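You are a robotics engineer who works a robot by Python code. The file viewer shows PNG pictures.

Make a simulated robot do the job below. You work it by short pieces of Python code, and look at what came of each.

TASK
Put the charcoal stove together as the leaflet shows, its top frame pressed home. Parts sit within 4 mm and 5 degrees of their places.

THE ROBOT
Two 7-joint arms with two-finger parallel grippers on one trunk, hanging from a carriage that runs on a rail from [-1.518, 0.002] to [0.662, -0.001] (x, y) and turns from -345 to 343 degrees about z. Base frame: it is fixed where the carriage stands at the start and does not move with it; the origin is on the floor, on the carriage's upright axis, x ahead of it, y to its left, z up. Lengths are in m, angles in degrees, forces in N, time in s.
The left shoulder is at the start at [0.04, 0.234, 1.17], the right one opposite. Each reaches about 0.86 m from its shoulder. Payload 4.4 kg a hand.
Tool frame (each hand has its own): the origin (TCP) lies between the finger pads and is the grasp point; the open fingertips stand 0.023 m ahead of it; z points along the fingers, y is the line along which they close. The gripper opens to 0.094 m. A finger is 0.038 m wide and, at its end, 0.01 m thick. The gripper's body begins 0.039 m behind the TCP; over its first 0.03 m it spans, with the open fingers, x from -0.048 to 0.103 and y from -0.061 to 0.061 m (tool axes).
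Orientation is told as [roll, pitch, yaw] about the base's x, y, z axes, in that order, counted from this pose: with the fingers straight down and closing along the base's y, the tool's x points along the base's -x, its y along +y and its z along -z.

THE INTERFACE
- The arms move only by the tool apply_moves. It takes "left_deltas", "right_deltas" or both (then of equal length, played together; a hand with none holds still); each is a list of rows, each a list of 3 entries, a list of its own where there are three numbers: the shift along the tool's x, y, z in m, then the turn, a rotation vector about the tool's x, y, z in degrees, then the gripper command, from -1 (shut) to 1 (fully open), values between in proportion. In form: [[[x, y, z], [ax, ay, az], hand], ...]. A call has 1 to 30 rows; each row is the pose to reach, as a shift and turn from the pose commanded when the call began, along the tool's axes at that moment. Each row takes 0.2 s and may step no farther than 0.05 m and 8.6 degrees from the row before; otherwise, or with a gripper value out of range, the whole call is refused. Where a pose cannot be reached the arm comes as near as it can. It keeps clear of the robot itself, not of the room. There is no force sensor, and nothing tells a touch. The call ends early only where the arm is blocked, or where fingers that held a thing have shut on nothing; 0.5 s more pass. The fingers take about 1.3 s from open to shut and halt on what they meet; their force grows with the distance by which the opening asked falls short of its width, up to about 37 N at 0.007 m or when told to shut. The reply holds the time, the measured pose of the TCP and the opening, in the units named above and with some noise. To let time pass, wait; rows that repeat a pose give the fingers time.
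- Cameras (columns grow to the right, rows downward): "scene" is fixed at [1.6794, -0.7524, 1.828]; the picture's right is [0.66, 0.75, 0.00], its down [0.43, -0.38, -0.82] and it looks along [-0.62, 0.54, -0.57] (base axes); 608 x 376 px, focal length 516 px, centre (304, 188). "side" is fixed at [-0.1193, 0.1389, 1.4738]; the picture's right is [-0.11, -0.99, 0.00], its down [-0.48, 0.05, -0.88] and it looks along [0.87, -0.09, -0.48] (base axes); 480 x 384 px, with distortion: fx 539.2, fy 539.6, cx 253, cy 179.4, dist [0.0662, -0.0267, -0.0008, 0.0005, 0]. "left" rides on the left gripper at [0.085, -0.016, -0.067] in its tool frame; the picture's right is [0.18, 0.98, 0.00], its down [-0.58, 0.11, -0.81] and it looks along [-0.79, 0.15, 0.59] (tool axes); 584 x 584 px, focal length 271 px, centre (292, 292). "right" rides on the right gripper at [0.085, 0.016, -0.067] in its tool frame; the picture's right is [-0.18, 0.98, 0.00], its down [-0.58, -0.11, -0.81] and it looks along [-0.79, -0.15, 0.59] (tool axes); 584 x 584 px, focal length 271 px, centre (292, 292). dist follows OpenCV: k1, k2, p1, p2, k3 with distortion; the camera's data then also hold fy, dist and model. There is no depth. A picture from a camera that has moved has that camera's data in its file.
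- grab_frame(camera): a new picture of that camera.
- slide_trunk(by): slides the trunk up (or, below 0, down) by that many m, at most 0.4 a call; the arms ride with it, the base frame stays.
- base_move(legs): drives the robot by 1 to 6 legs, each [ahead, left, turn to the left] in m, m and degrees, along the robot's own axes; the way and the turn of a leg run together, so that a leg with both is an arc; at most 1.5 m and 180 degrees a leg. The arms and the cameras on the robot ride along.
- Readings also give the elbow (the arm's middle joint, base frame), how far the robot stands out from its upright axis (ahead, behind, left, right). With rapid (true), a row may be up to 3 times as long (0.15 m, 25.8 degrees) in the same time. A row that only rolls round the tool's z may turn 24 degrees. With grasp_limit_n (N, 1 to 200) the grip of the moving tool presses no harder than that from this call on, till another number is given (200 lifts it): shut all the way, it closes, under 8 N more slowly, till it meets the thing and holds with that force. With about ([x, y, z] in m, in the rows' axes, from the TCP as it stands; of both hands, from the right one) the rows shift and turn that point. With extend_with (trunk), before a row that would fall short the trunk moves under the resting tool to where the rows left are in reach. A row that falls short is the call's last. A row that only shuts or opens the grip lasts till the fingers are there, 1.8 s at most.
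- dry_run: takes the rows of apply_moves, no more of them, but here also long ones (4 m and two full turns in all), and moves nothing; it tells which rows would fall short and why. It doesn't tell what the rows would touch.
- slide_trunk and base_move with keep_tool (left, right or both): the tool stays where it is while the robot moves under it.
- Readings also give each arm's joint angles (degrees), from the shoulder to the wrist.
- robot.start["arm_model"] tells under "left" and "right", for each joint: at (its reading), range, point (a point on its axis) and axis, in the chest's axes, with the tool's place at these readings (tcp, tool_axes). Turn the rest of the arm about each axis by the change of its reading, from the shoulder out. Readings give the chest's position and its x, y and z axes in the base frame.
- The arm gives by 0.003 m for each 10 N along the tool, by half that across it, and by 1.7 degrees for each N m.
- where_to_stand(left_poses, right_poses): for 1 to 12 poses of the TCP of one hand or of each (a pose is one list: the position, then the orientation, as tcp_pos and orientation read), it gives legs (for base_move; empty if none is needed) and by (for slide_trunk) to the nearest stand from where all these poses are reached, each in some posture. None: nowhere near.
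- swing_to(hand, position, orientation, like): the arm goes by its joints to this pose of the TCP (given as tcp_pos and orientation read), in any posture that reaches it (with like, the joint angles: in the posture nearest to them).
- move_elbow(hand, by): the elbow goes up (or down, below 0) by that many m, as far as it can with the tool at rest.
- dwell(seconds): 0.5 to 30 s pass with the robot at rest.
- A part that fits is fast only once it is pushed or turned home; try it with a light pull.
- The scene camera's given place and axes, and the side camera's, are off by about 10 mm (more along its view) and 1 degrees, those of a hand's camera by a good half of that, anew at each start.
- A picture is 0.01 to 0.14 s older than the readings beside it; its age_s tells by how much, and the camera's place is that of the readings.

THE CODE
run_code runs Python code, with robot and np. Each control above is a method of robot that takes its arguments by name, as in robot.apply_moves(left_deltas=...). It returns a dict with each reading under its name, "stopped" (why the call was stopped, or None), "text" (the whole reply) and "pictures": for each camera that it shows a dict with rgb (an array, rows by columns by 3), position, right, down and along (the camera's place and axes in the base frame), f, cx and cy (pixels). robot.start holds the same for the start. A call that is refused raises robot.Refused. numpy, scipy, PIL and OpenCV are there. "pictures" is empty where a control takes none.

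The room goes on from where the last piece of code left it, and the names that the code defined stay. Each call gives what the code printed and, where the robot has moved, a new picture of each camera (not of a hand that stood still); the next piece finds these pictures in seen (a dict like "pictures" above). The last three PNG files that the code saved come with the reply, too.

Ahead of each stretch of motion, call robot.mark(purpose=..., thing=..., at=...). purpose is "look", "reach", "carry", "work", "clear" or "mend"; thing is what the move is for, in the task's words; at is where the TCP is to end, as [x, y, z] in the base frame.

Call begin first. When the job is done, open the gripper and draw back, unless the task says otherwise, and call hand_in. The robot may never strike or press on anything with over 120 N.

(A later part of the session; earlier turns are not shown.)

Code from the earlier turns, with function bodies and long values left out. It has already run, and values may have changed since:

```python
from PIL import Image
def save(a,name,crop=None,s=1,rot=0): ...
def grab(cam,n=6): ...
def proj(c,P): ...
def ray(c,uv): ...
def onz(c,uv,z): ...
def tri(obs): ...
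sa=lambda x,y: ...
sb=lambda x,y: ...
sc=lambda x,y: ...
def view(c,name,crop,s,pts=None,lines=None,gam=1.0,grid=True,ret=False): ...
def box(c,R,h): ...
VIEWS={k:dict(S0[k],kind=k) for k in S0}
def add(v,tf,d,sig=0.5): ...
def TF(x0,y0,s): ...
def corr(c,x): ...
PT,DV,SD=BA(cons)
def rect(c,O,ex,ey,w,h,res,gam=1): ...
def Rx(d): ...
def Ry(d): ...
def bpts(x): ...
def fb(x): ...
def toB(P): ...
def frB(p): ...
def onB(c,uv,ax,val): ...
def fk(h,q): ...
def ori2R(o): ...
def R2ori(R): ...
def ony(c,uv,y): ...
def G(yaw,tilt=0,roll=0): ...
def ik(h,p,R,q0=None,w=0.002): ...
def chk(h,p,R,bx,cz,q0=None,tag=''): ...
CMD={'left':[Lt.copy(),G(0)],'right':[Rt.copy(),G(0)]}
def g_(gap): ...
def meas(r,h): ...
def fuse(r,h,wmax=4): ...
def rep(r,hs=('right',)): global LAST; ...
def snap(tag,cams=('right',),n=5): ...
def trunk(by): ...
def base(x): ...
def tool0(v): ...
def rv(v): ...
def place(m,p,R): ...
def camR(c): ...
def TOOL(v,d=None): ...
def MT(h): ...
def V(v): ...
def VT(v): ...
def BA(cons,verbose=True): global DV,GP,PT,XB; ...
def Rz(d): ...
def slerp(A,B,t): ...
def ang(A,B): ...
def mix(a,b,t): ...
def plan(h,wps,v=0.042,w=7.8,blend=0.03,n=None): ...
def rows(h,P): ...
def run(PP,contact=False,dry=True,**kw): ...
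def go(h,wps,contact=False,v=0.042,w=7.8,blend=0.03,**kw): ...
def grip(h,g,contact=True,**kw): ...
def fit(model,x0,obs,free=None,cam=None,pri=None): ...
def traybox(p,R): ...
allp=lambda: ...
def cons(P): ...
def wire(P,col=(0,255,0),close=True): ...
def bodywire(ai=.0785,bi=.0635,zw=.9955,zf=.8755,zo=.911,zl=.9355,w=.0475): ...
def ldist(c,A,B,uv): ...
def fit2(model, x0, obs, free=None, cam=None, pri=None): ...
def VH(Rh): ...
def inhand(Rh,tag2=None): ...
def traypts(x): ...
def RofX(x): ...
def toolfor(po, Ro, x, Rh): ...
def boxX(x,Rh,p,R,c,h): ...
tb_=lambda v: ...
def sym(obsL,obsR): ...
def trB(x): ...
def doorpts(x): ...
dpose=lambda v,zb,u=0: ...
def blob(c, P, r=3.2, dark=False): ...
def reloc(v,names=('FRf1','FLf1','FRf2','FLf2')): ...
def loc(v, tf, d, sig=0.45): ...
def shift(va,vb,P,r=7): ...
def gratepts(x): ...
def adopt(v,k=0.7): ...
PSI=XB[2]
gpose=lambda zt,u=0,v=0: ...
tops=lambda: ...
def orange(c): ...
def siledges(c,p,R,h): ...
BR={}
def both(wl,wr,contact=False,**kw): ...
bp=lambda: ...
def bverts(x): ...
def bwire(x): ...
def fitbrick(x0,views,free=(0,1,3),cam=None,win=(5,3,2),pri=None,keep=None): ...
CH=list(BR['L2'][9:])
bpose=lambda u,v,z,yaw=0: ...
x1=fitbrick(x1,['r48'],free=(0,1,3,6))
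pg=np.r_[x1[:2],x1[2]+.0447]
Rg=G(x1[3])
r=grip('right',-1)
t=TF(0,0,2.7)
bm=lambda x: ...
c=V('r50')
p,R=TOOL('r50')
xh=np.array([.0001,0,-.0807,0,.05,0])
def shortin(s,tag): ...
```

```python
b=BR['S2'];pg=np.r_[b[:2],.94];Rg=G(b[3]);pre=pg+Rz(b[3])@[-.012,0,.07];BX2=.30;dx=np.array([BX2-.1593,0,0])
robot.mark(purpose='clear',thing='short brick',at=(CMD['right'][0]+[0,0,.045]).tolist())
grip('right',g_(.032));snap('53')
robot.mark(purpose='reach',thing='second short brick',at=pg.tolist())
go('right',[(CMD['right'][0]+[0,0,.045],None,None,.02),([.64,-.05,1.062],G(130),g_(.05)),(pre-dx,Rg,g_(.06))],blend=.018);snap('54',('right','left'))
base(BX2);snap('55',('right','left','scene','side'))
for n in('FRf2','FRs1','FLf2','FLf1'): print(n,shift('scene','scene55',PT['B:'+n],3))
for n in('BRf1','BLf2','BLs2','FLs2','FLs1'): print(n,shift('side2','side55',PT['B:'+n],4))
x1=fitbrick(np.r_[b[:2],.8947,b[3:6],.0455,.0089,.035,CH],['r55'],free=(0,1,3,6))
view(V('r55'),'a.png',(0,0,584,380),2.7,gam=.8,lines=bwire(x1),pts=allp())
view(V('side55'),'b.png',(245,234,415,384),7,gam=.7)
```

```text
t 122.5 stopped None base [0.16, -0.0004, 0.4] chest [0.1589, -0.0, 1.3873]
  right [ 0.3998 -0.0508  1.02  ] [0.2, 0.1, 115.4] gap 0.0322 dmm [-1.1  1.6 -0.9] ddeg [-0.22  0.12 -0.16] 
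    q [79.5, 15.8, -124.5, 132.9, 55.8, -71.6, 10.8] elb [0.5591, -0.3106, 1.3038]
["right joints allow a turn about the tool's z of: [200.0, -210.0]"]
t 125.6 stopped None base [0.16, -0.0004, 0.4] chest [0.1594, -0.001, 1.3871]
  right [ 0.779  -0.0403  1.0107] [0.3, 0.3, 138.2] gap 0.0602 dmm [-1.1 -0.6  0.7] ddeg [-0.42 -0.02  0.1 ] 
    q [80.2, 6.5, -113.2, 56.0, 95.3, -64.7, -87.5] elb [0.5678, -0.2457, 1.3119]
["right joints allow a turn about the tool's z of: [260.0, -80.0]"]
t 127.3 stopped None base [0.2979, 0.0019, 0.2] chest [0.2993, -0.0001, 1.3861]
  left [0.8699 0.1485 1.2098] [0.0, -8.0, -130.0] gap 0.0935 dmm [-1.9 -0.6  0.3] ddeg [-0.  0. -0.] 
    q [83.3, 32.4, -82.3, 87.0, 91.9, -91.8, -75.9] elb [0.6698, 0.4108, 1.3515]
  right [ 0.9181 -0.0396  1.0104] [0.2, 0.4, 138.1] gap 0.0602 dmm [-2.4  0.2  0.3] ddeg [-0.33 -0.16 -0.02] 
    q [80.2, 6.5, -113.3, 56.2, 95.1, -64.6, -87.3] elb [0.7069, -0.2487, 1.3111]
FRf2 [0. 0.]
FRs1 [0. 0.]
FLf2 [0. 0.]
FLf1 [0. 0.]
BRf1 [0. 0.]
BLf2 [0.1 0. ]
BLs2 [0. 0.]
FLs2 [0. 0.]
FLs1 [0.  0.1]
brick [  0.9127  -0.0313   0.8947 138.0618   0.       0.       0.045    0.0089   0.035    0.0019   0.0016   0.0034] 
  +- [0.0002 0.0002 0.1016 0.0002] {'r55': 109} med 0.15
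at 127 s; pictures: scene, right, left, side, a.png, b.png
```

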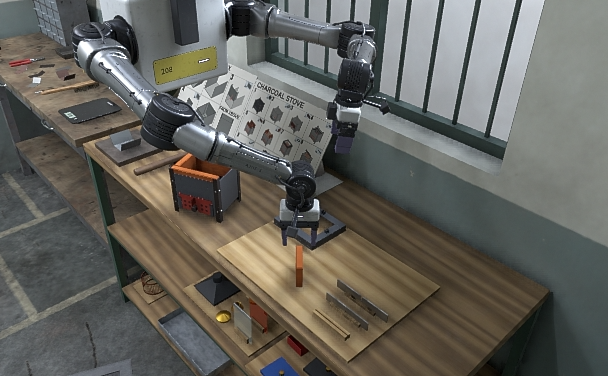

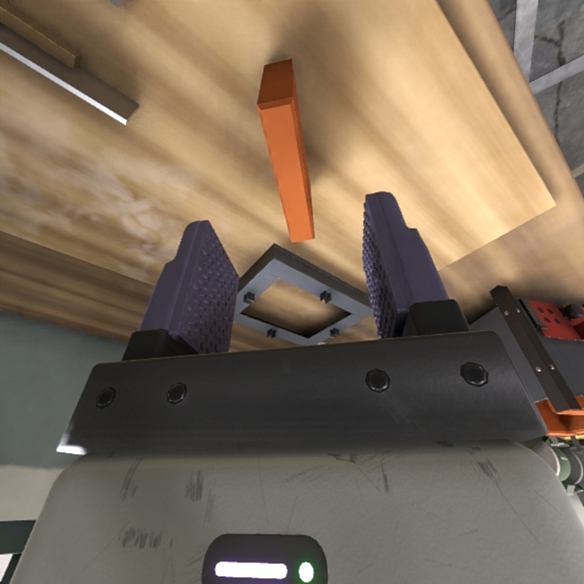

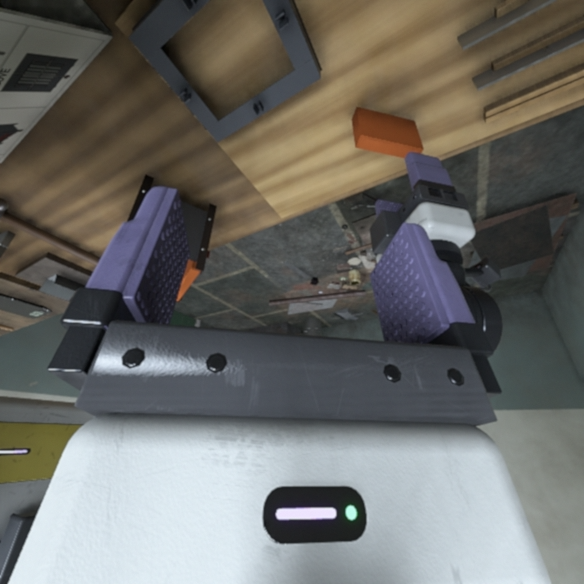

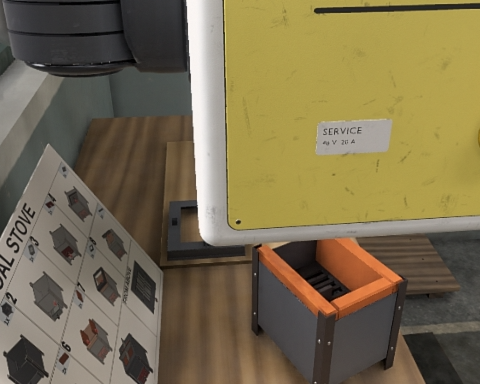

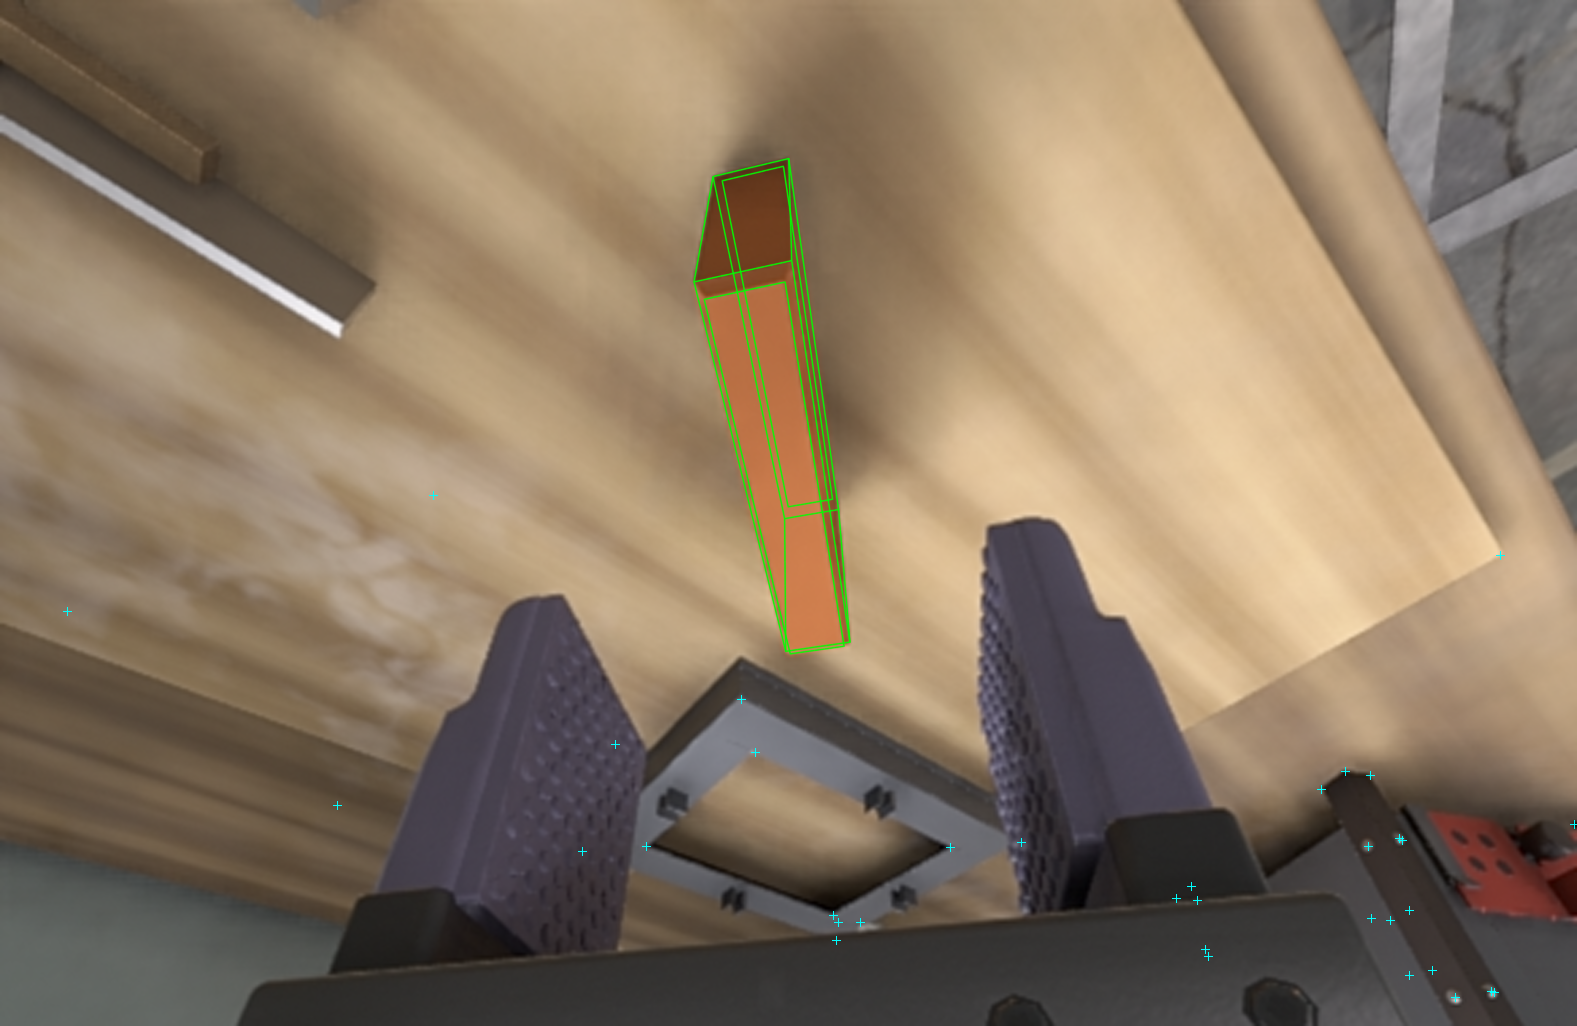

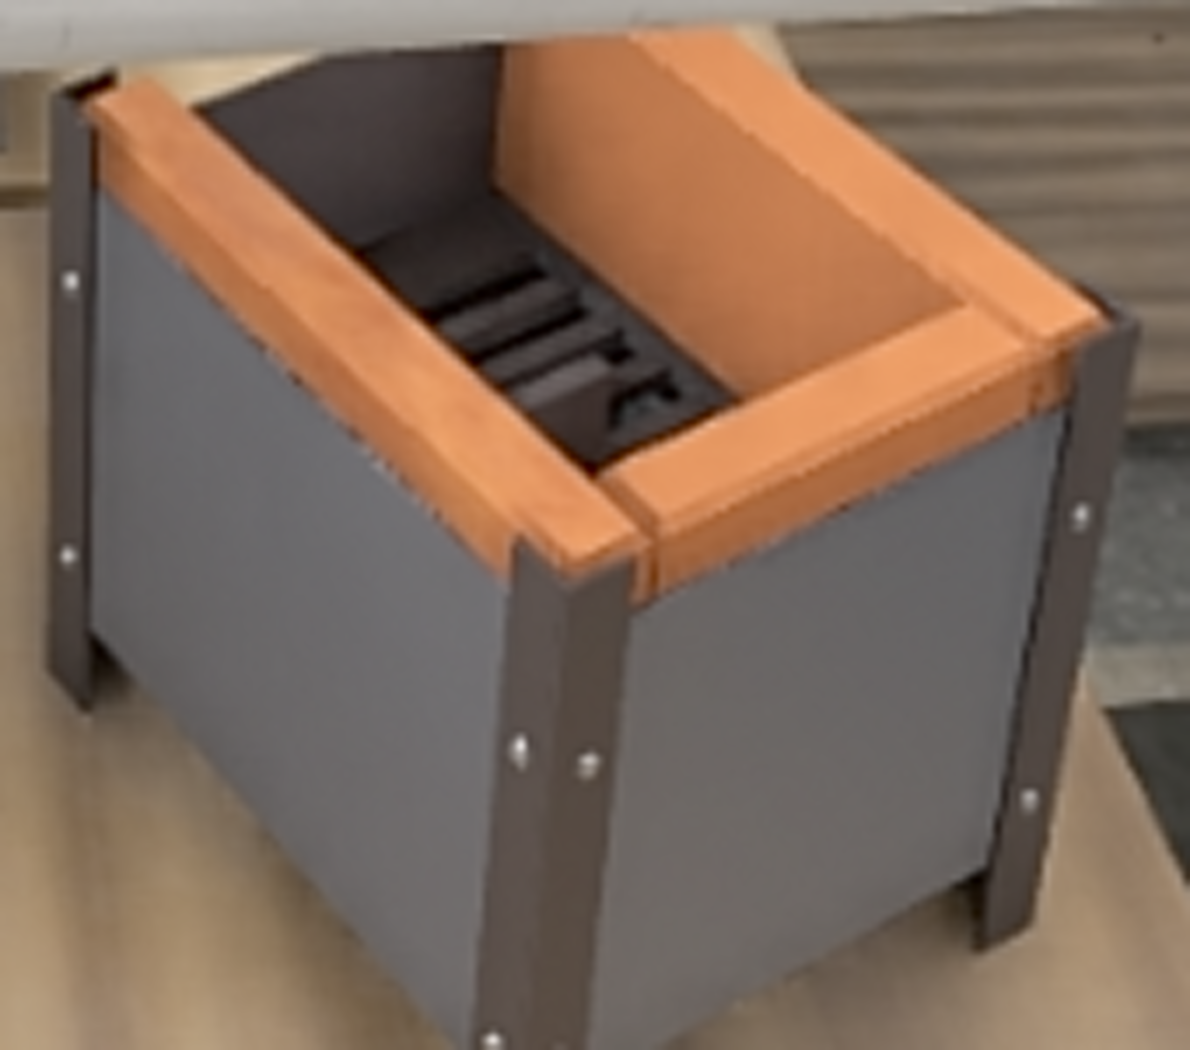

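```python
adopt('r55',1);pg=np.r_[x1[:2],x1[2]+.0447];Rg=G(x1[3])
go('right',[(pg+[0,0,.025],Rg,g_(.042),.03),(pg,Rg,g_(.034),.013)],blend=.012)
r=grip('right',-1);snap('56')
if 0.014<r['right_finger_gap']<0.021:
    robot.mark(purpose='carry',thing='second short brick',at=frB([.0705,0,1.021]).tolist())
    go('right',[(pg+[0,0,.03],None,None,.015),(pg+[-.05,-.02,.09],G(134),None,.035),([.68,-.04,1.112],G(120)),(frB([.066,0,1.106]),G(PSI+90))],blend=.03);snap('57',('right','left','scene','side'))
    view(V('r57'),'a.png',(0,0,584,380),2.7,gam=.6,lines=bodywire(.0795,.0645)[:4],pts=tops())
    p,R=TOOL('r56');print('from grasp',G(0)@R.T@(x1[:3]-p),R2ori(R))
```

```text
t 128.8 stopped None base [0.2983, 0.0019, 0.2] chest [0.2992, -0.0009, 1.3875]
  right [ 0.9122 -0.0296  0.9405] [-0.1, 0.0, 138.0] gap 0.0358 dmm [-0.5  1.7  1.1] ddeg [ 0.07 -0.07 -0.06] 
    q [71.8, 1.7, -112.5, 45.0, 92.6, -60.9, -91.5] elb [0.6932, -0.2167, 1.2595]
["right joints allow a turn about the tool's z of: [260.0, -80.0]"]
t 129.7 stopped None base [0.2983, 0.0019, 0.2] chest [0.2992, -0.001, 1.3875]
  right [ 0.9124 -0.0299  0.9405] [-0.1, 0.0, 138.0] gap 0.0174 dmm [-0.2  1.   0.9] ddeg [ 0.06 -0.05 -0.05] 
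    q [71.8, 1.8, -112.5, 45.1, 92.6, -60.9, -91.6] elb [0.6932, -0.2167, 1.2595]
["right joints allow a turn about the tool's z of: [260.0, -80.0]"]
t 133.0 stopped None base [0.2983, 0.0019, 0.2] chest [0.2992, -0.0011, 1.3878]
  right [0.5238 0.0073 1.1081] [0.0, 0.0, 115.7] gap 0.0174 dmm [0.1 0.4 2.1] ddeg [0.   0.   0.14] 
    q [89.5, 4.9, -114.5, 135.7, 71.6, -73.7, 18.0] elb [0.7155, -0.2359, 1.3715]
["right joints allow a turn about the tool's z of: [170.0, -210.0]"]
from grasp [-0.      0.0007 -0.0462] [ -0.0341   0.0478 138.1446]
at 133 s; pictures: scene, right, side, a.png
```

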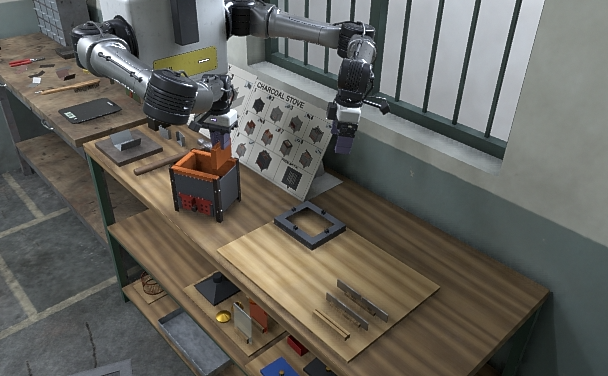

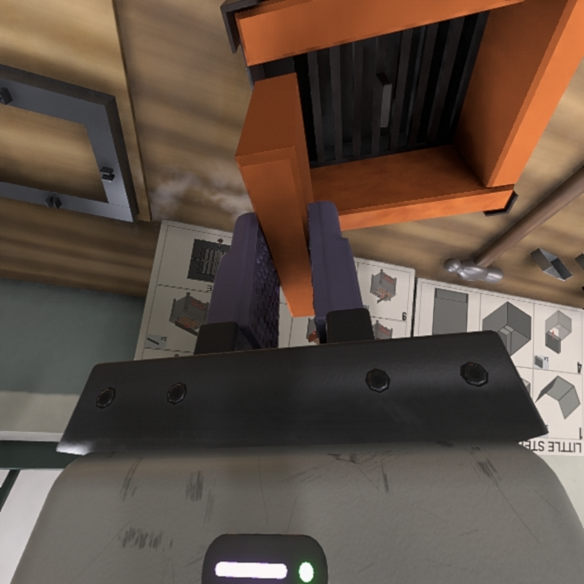

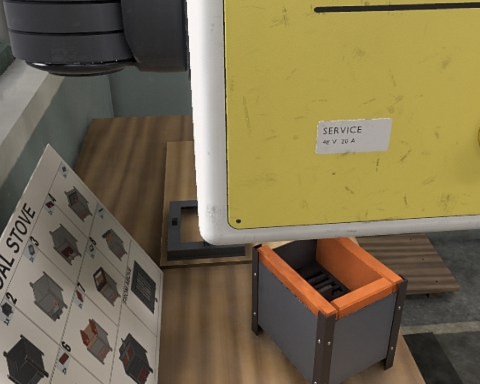

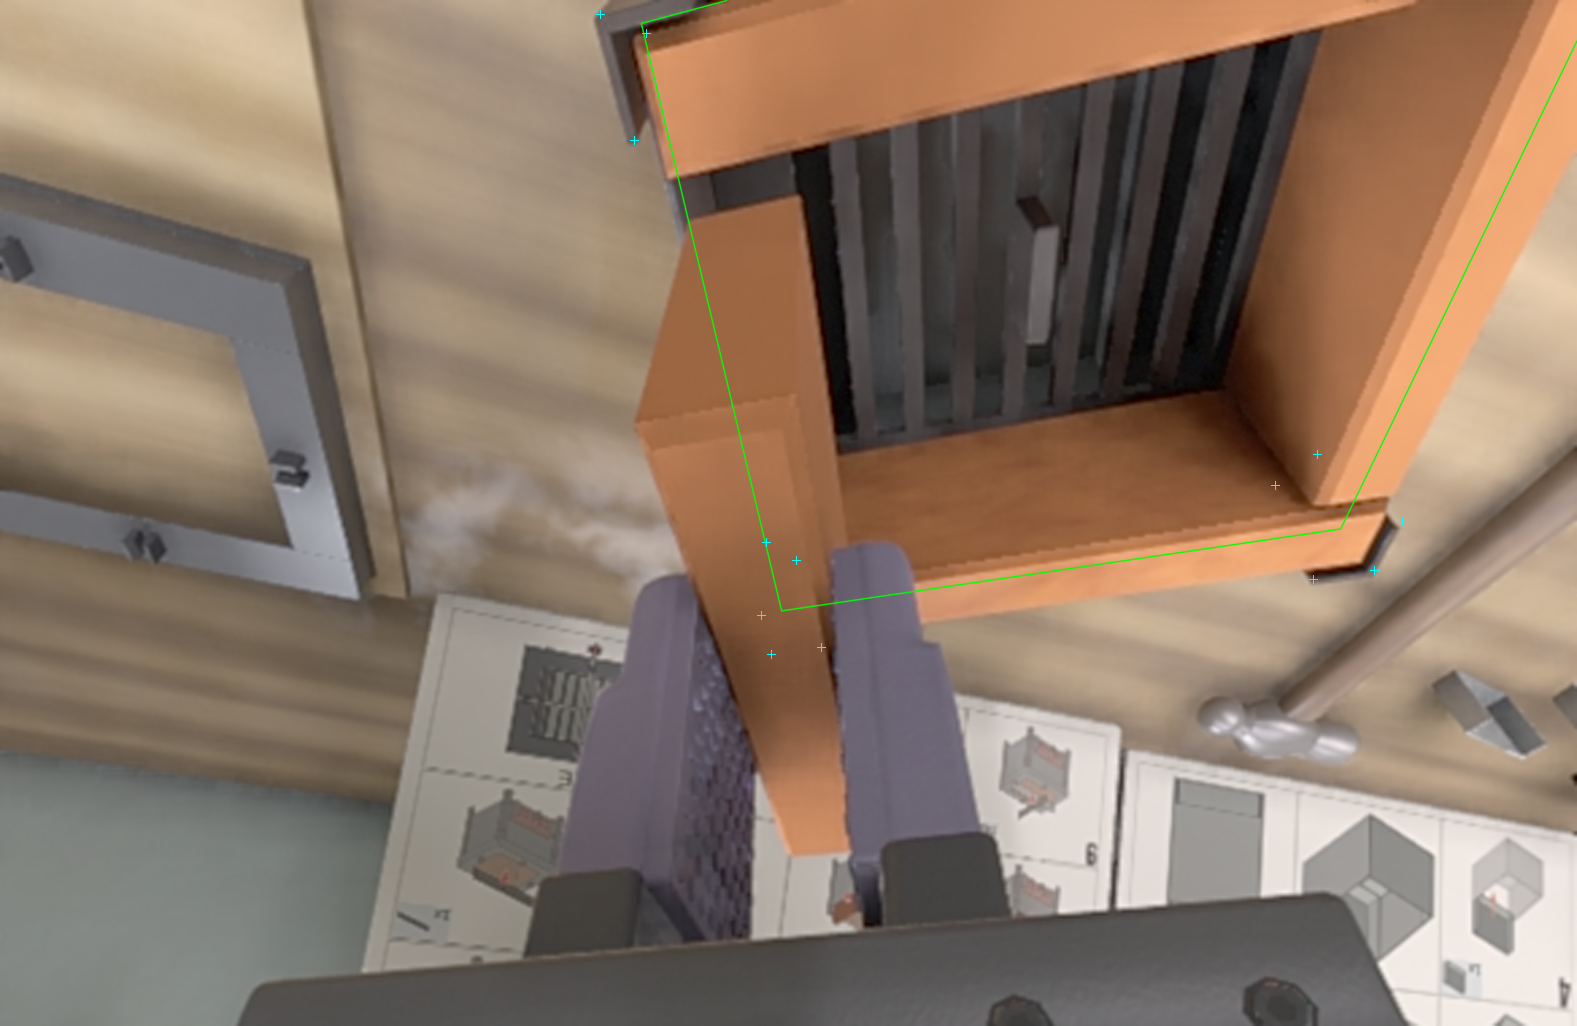

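```python
import inspect
t=TF(0,0,2.7)
xs=fit2(bm,np.r_[0,0,-.045,0,0,0,.0455,.0089,.035,.0015,.0015,.0032],[('r57',t,[('10',(634,424)),('9',(797,393)),('2',(691,221)),('1',(801,196)),('15',(790,856))])],free=(0,1,2,4,5),cam=VH(G(0)))
print(np.round(xs,4))
print(loc('r57',t,{'B:FRtop':(594,18),'B:FRtopv':(628,145),'B:BLtop':(1371,575),'B:BLtopu':(1311,584),'B:BLtopv':(1399,526)},.6))
print(xh, CMD)
```

```text
fit [ 0.0012  0.0006 -0.0459  0.      0.1752  1.4518  0.0455  0.0089  0.035   0.0015  0.0015  0.0032] 
 +- [0.0001 0.0001 0.0003 0.1003 0.1297] 
 res [ 0.7 -0.5 -1.   0.5  0.2 -0.3 -0.3 -0.   0.9  0.4]
[ 0.0012  0.0006 -0.0459  0.      0.1752  1.4518  0.0455  0.0089  0.035   0.0015  0.0015  0.0032]
r57 dv [-0.8 -0.6 -0.9] [-0.02 -0.02  0.06] res [ 0.1  0.2  0.3 -0.1  0.2 -0.1 -0.2 -0.4 -0.1 -0.2]
None
[ 0.0001  0.     -0.0807  0.      0.05    0.    ] {'left': [array([0.8699, 0.1485, 1.2098]), array([[ 0.6365,  0.766 , -0.0895],
       [ 0.7586, -0.6428, -0.1066],
       [-0.1392,  0.    , -0.9903]])], 'right': [array([0.5238, 0.007 , 1.1064]), array([[ 0.4319, -0.9019,  0.    ],
       [-0.9019, -0.4319,  0.    ],
       [ 0.    ,  0.    , -1.    ]])]}
at 133 s; pictures: none, as the robot has not moved
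```

```python
xs=fit2(bm,np.r_[0,0,-.045,0,0,0,.0455,.0089,.035,.0015,.0015,.0032],[('r57',t,[('10',(634,424)),('9',(797,393)),('2',(691,221)),('1',(801,196)),('15',(790,856))])],free=(0,1,2,4),cam=VH(G(0)))
c=VH(G(0))('r57')
try:
    view(c,'a.png',(150,30,400,360),3.2,gam=.6,lines=bwire(xs))
except Exception as e: print(e)
```

```text
fit [ 0.0011  0.0003 -0.0457  0.      0.1947  0.      0.0455  0.0089  0.035   0.0015  0.0015  0.0032] 
 +- [0.0001 0.0001 0.0003 0.1001] 
 res [ 2.  -0.4  0.7 -0.3 -2.4  0.2 -2.9  0.2  1.9  0.7]
'rgb'
at 133 s; pictures: none, as the robot has not moved
```

```python
xs2=np.r_[0.0012,0.0006,-0.0459,0,0.1752,1.4518,.0455,.0089,.035,.0015,.0015,.0032]
c=dict(VH(G(0))('r57'));c['rgb']=VIEWS['r57']['rgb']
a=view(c,'a.png',(190,40,360,340),3.4,gam=.6,ret=True)
b=view(c,'a.png',(190,40,360,340),3.4,gam=.6,lines=bwire(xs2),ret=True)
print([k for k in VIEWS if k[0]=='r'][-14:])
d=view(V('r48') if 'r48' in VIEWS else V('r47'),'a.png',(190,40,360,340),3.4,gam=.6,ret=True)
Image.fromarray(np.hstack([a,b,d])).save('a.png')
p,R=TOOL('r57')
view(V('side57'),'b.png',(0,0,480,384),2.5,gam=.7)
```

```text
['r44', 'r45', 'r46', 'r47', 'r48', 'r49', 'r50', 'r51', 'r52', 'r53', 'r54', 'r55', 'r56', 'r57']
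at 133 s; pictures: a.png, b.png
```

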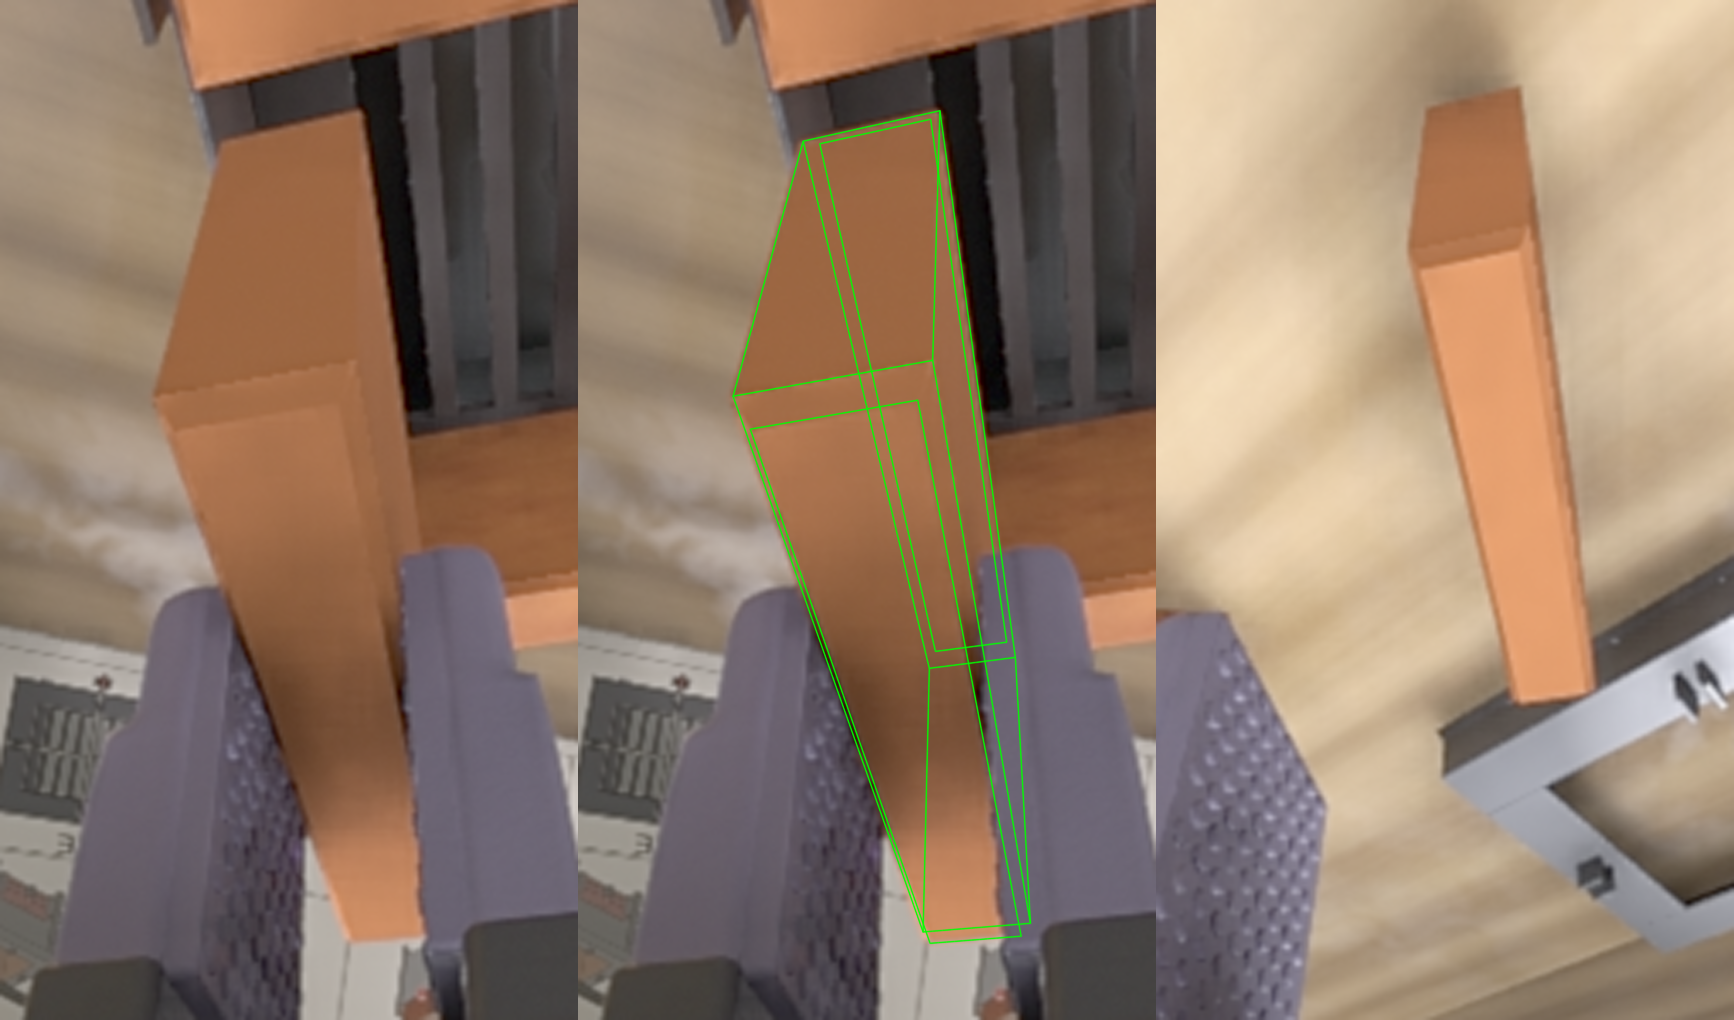

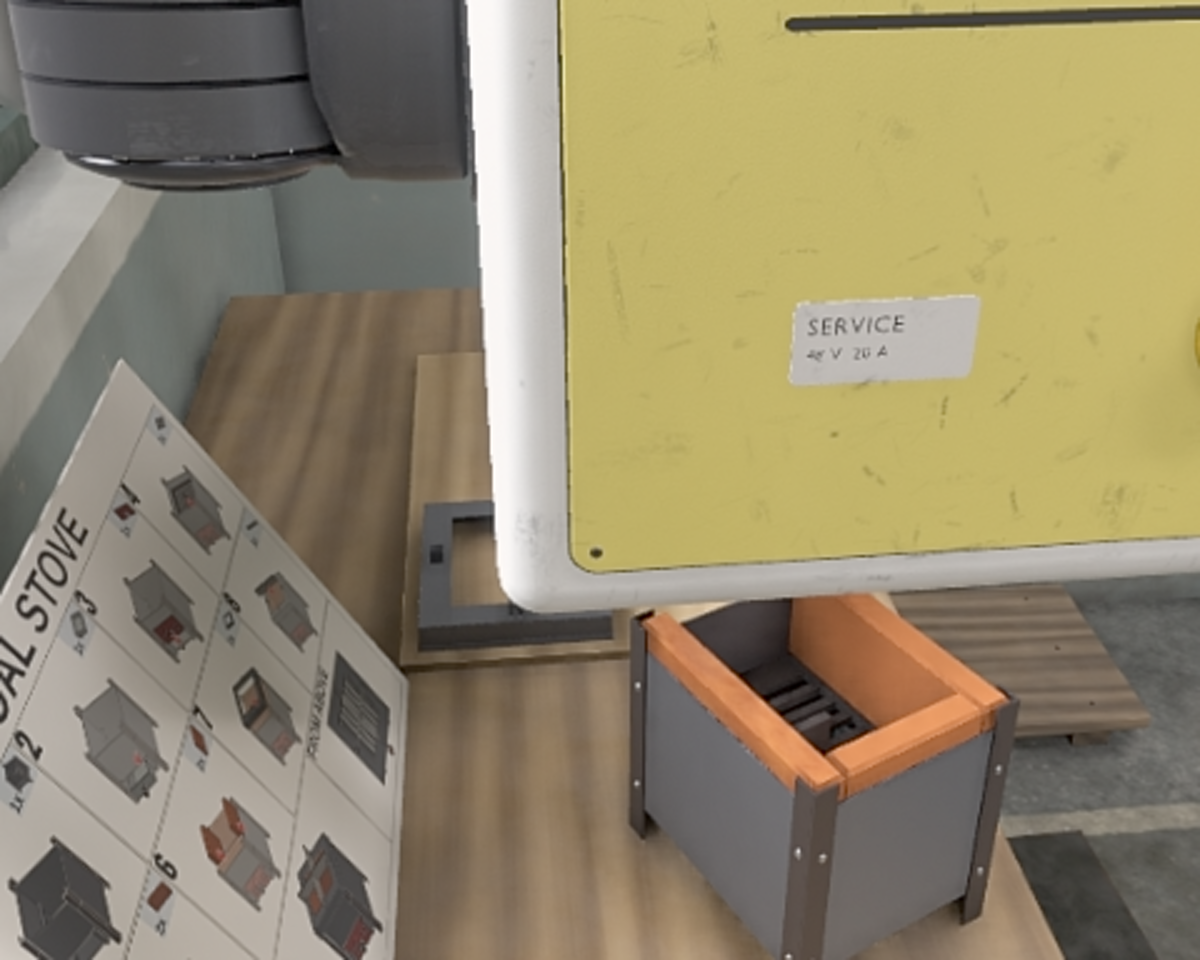

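```python
b0=xs2[:3]+RofX(xs2)@np.array([0,0,-.035]);print(b0)
xh=np.r_[b0,0,.15,1.3]
adopt('r57',.8)
print(toB(bpose(.067,-.0003,1.021,90)[0]),toB(CMD['right'][0]))
robot.mark(purpose='carry',thing='second short brick',at=[float(a) for a in bpose(.0704,-.0003,.9402,90)[0]])
shortin(+1,'58')
```

```text
[ 0.0011  0.0015 -0.0809]
[ 0.0667 -0.0016  1.1019] [ 0.0651 -0.0009  1.1071]
t 134.4 stopped None base [0.2983, 0.0019, 0.2] chest [0.2991, -0.001, 1.3878]
  right [0.5243 0.0066 1.0787] [-1.3, -0.4, 115.4] gap 0.0174 dmm [-0.7  0.9 -2.2] ddeg [ 0.23  0.11 -0.17] 
    q [86.5, 4.9, -117.8, 134.1, 65.9, -72.8, 18.8] elb [0.7168, -0.2412, 1.3512]
["right joints allow a turn about the tool's z of: [180.0, -220.0]"]
[ 0.0669 -0.0013  1.0801] [ -1.2063  -0.414  115.4574]
t 136.6 stopped None base [0.2983, 0.0019, 0.2] chest [0.299, -0.0004, 1.3859]
  right [0.5277 0.0093 1.0209] [-1.3, -0.4, 115.4] gap 0.0174 dmm [-0.4  2.1 -0.2] ddeg [ 0.23  0.11 -0.17] 
    q [81.1, 3.9, -124.0, 128.1, 58.8, -69.7, 17.6] elb [0.7077, -0.2345, 1.3106]
["right joints allow a turn about the tool's z of: [190.0, -220.0]"]
[ 0.0712 -0.0009  1.0212] [ -1.1895  -0.3627 115.4628]
at 137 s; pictures: scene, right, side, a.png
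```

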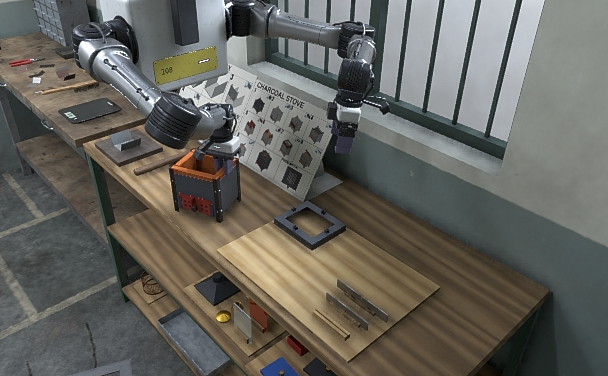

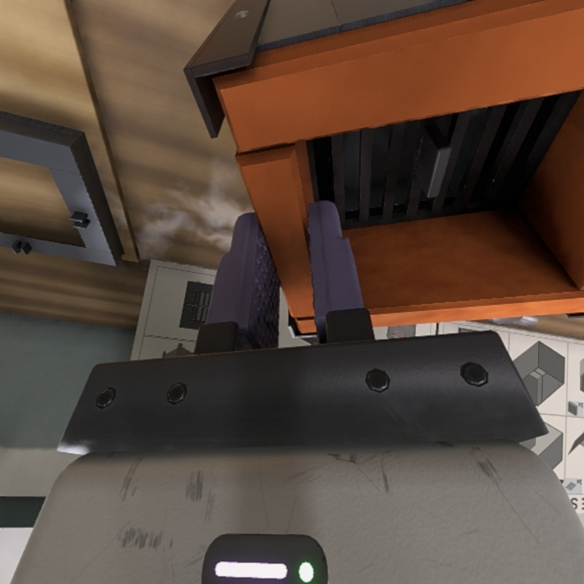

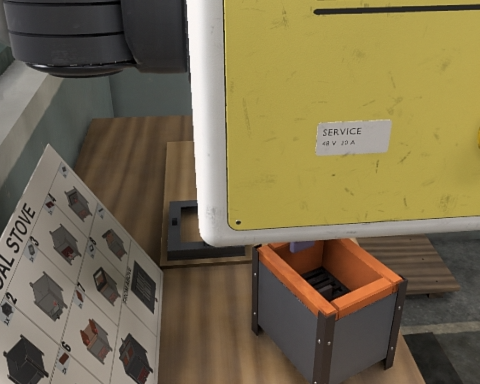

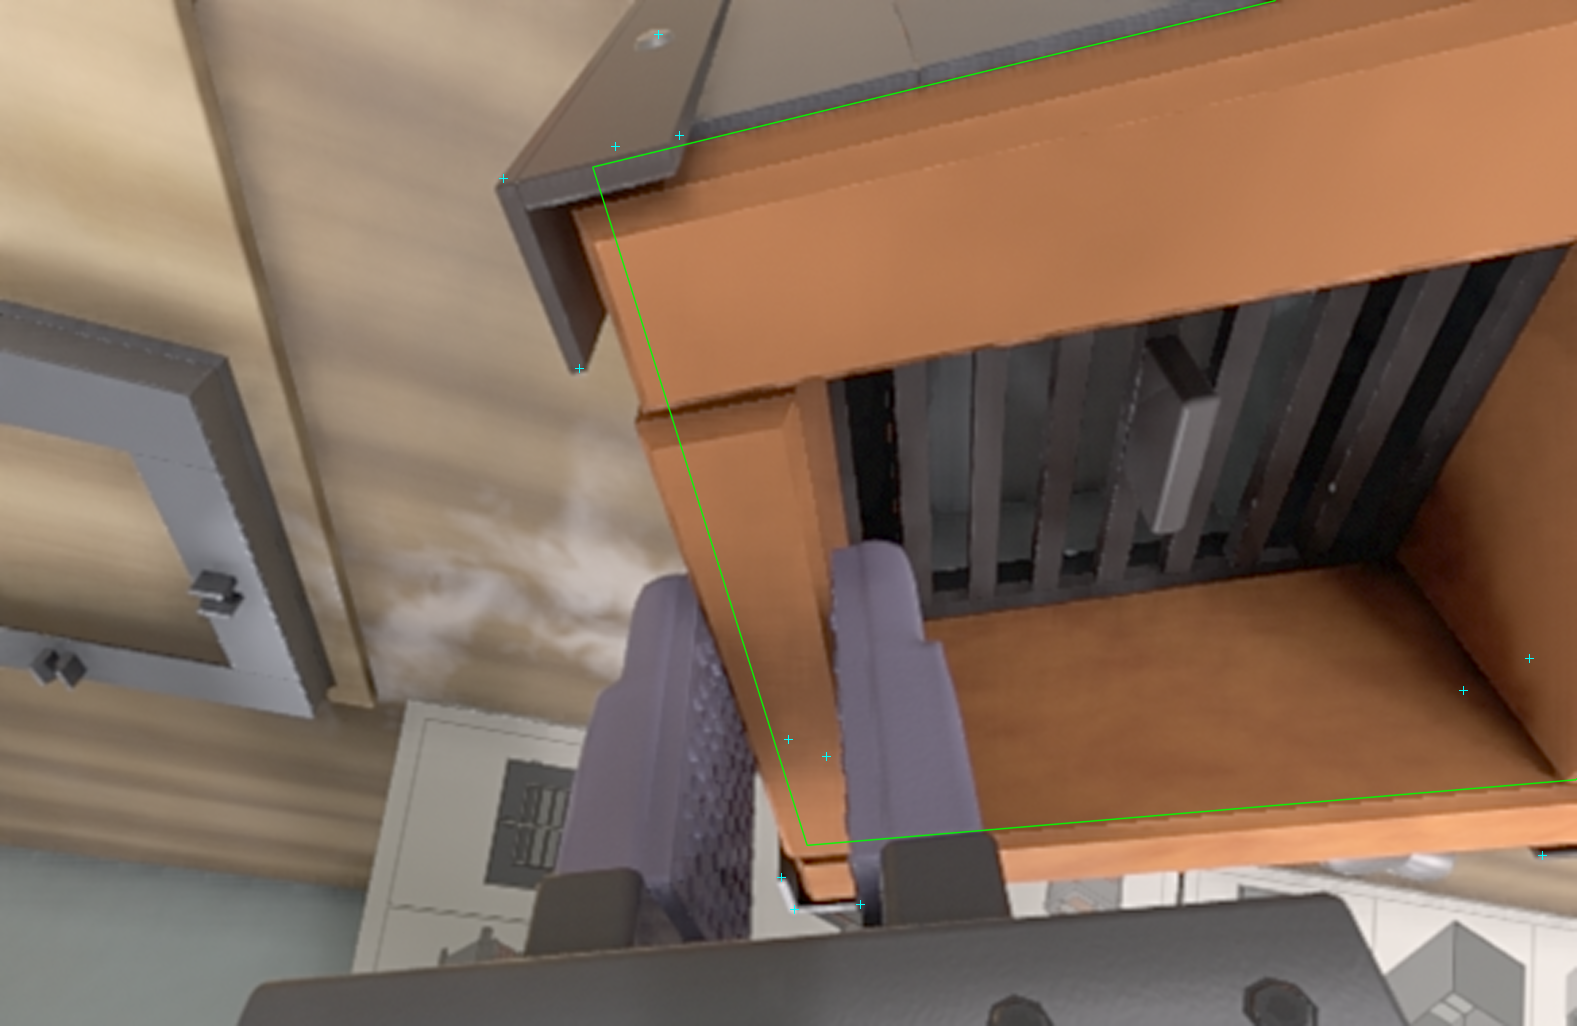

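```python
p,R=CMD['right']
robot.mark(purpose='clear',thing='second short brick',at=[float(a) for a in p+[0,0,.045]])
grip('right',g_(.032))
r=run({'right':[(p+[0,0,z],R,g_(.032)) for z in(.008,.022,.045)]});snap('60',('right','side','left','scene'))
view(V('r60'),'a.png',(0,0,584,380),2.7,gam=.6,pts=tops())
print([j['range'] for j in robot.start['arm_model']['right']['joints']] if 'joints' in robot.start['arm_model']['right'] else robot.start['arm_model']['right'].keys())
q0=np.array([81.1, 3.9, -124.0, 128.1, 58.8, -69.7, 17.6])
for bx in(.3,.25,.2,.15):
  for cz in(1.386,1.45):
    q=chk('right',[.772,.081,.892],G(0),bx,cz,q0,'pick')
    chk('right',frB([0,-.058,1.06]),G(PSI),bx,cz,q,'  hover')
    chk('right',frB([0,-.058,1.03]),G(PSI),bx,cz,q,'  place')
```

```text
t 137.8 stopped None base [0.2983, 0.0019, 0.2] chest [0.299, -0.0004, 1.3859]
  right [0.5276 0.008  1.0194] [-1.1, -0.3, 115.4] gap 0.0324 dmm [-0.5  0.8 -1.7] ddeg [ 0.05  0.25 -0.17] 
    q [81.0, 3.8, -124.1, 127.9, 58.7, -69.7, 17.6] elb [0.707, -0.2326, 1.3082]
["right joints allow a turn about the tool's z of: [190.0, -220.0]"]
t 138.7 stopped None base [0.2983, 0.0019, 0.2] chest [0.2991, -0.0004, 1.3859]
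  right [0.5286 0.0088 1.0651] [-1.2, -0.3, 115.4] gap 0.0324 dmm [ 0.5  1.6 -1. ] ddeg [ 0.09  0.15 -0.17] 
    q [85.5, 4.6, -119.4, 132.3, 64.4, -71.8, 18.1] elb [0.7113, -0.2351, 1.343]
["right joints allow a turn about the tool's z of: [180.0, -220.0]"]
dict_keys(['at', 'range', 'point', 'axis', 'slides', 'tcp', 'tool_axes'])
pick 0.3 1.386 [  62.   -2. -107.   63.   70.  -65.   74.] err 0.00 elbow [ 0.66 -0.19  1.2 ]
  hover 0.3 1.386 [  73.   19. -118.  144.   55.  -85.  105.] err 0.50 elbow [ 0.68 -0.33  1.27]
  place 0.3 1.386 [  66.   22. -117.  142.   48.  -87.  101.] err 0.00 elbow [ 0.66 -0.35  1.23]
pick 0.3 1.45 [  55.   -7. -108.   48.   70.  -59.   67.] err 0.00 elbow [ 0.64 -0.16  1.23]
  hover 0.3 1.45 [  62.   23. -118.  137.   44.  -86.   97.] err 0.00 elbow [ 0.65 -0.36  1.27]
  place 0.3 1.45 [  59.   24. -120.  133.   40.  -83.   95.] err 0.00 elbow [ 0.64 -0.36  1.25]
pick 0.25 1.386 [  62.   -7. -106.   48.   75.  -64.   62.] err 0.00 elbow [ 0.61 -0.16  1.21]
  hover 0.25 1.386 [  72.   26. -111.  140.   58.  -85.   93.] err 0.00 elbow [ 0.62 -0.37  1.27]
  place 0.25 1.386 [  69.   26. -113.  136.   53.  -83.   91.] err 0.00 elbow [ 0.61 -0.37  1.25]
pick 0.25 1.45 [  54.  -17. -105.   23.   78.  -57.   48.] err 0.01 elbow [ 0.57 -0.1   1.24]
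  hover 0.25 1.45 [  62.   27. -112.  132.   48.  -84.   87.] err 0.00 elbow [ 0.59 -0.38  1.28]
  place 0.25 1.45 [  59.   27. -113.  128.   45.  -82.   85.] err 0.00 elbow [ 0.58 -0.38  1.26]
pick 0.2 1.386 [  60.  -19. -101.   17.   82.  -63.   41.] err 0.02 elbow [ 0.53 -0.08  1.21]
  hover 0.2 1.386 [  71.   29. -105.  133.   61.  -84.   82.] err 0.00 elbow [ 0.56 -0.39  1.27]
  place 0.2 1.386 [  68.   29. -107.  130.   57.  -83.   81.] err 0.00 elbow [ 0.55 -0.39  1.25]
pick 0.2 1.45 [ 53. -21. -94.  10.  72. -54.  37.] err 2.62 elbow [ 0.51 -0.07  1.24]
  hover 0.2 1.45 [  52.  -23.  -90.    2.   75. -102.    4.] err 26.00 elbow [ 0.5  -0.06  1.24]
  place 0.2 1.45 [ 49. -23. -90.   2.  72. -98.   5.] err 24.61 elbow [ 0.49 -0.06  1.23]
pick 0.15 1.386 [ 60. -20. -91.  10.  73. -59.  35.] err 3.07 elbow [ 0.48 -0.08  1.21]
  hover 0.15 1.386 [  62.  -23.  -90.    2.   79. -109.    2.] err 25.47 elbow [ 0.48 -0.06  1.23]
  place 0.15 1.386 [  59.  -23.  -90.    2.   77. -105.    3.] err 24.40 elbow [ 0.48 -0.06  1.22]
pick 0.15 1.45 [ 55. -19. -90.  10.  69. -51.  35.] err 5.72 elbow [ 0.47 -0.08  1.25]
  hover 0.15 1.45 [  56.  -23.  -90.    2.   75. -100.    4.] err 23.08 elbow [ 0.46 -0.06  1.26]
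  place 0.15 1.45 [ 53. -22. -91.   2.  74. -96.   4.] err 21.83 elbow [ 0.46 -0.06  1.25]
at 139 s; pictures: scene, right, side, a.png
```

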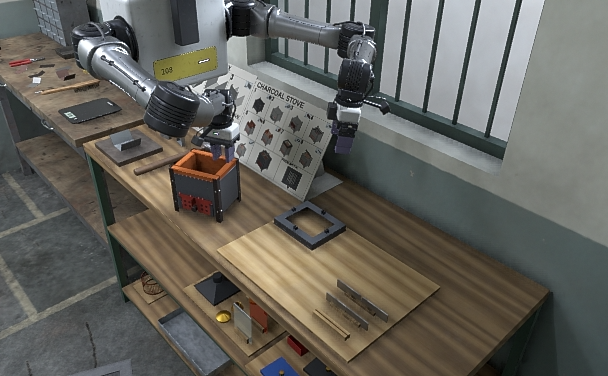

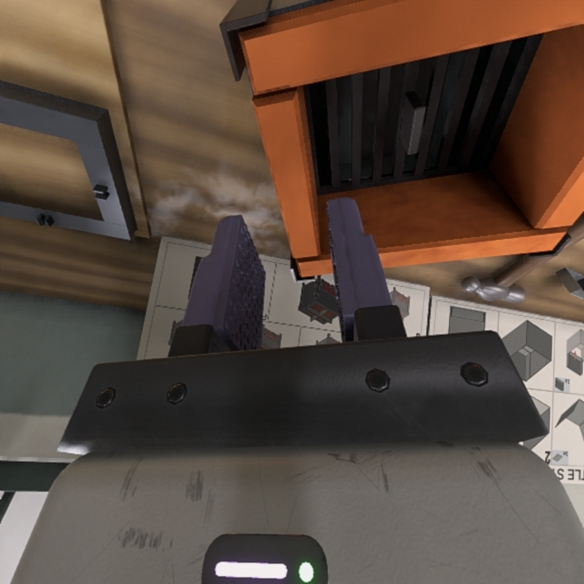

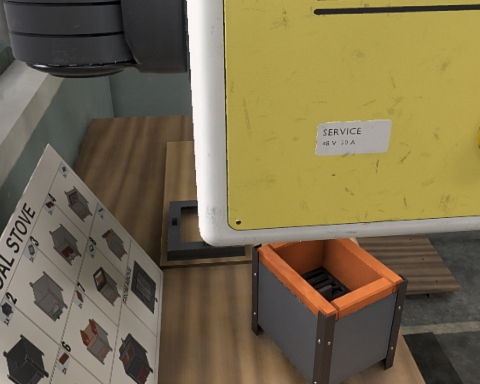

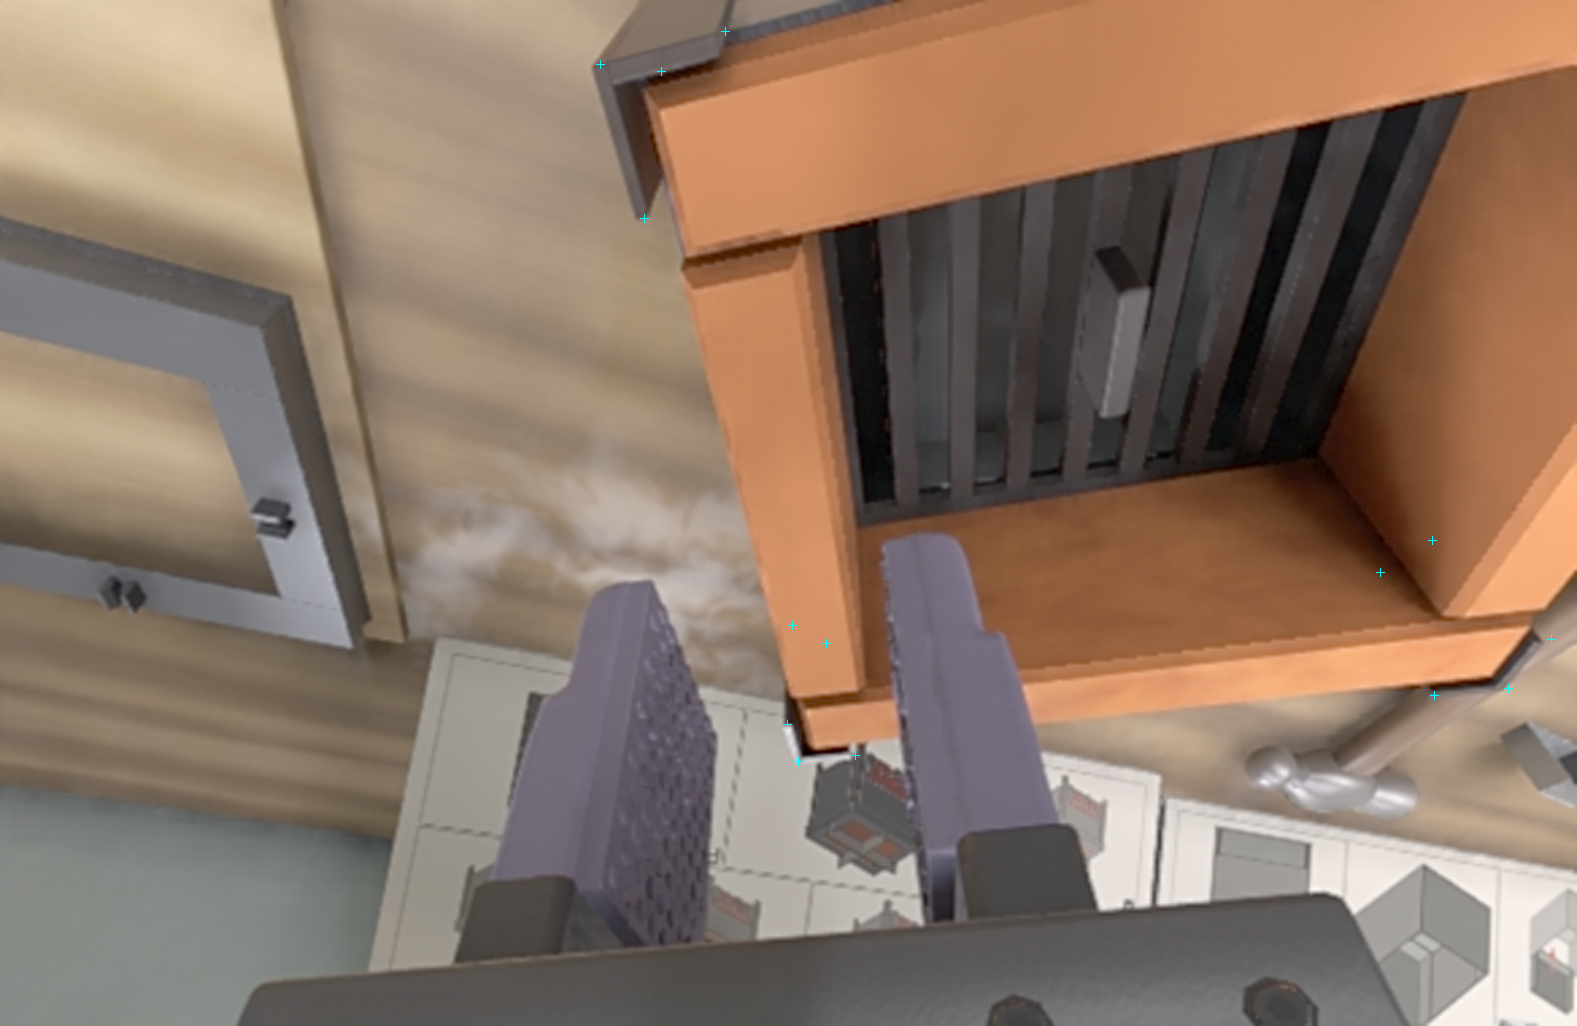

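```python
robot.mark(purpose='reach',thing='top frame',at=[.772,.081,.892])
r=go('right',[(np.array([.66,.03,1.045]),G(55),g_(.04),1),(np.array([.7725,.081,.96]),G(0),g_(.046),1)])
snap('61',('right','left','scene','side'))
FP=[PT[k] for k in PT if k[0]=='f'];print({k:np.round(PT[k],4) for k in PT if k[0]=='f'})
view(V('r61'),'a.png',(100,0,584,380),3,gam=.6,pts=FP)
view(V('l61'),'b.png',(0,0,584,584),2,gam=.7,pts=FP)
```

```text
t 142.6 stopped None base [0.2983, 0.0019, 0.2] chest [0.2975, -0.0001, 1.3865]
  right [0.7707 0.0795 0.9579] [0.3, 0.0, -0.5] gap 0.0467 dmm [-1.8 -1.5 -2.1] ddeg [ 0.3 -0.  -0.5] 
    q [68.6, 1.3, -105.3, 74.3, 72.6, -69.6, 79.7] elb [0.6839, -0.2106, 1.2424]
["right joints allow a turn about the tool's z of: [130.0, -250.0]"]
{'fFL': array([0.8585, 0.2086, 0.88  ]), 'fFR': array([0.8576, 0.069 , 0.88  ]), 'fNL': array([0.6877, 0.21  , 0.8802]), 'fNR': array([0.6872, 0.0688, 0.88  ]), 'fiFL': array([0.8352, 0.1852, 0.8801]), 'fiFR': array([0.8344, 0.0922, 0.88  ]), 'fiNL': array([0.711 , 0.186 , 0.8801]), 'fiNR': array([0.7127, 0.0932, 0.8802])}
at 143 s; pictures: scene, right, side, a.png, b.png
```

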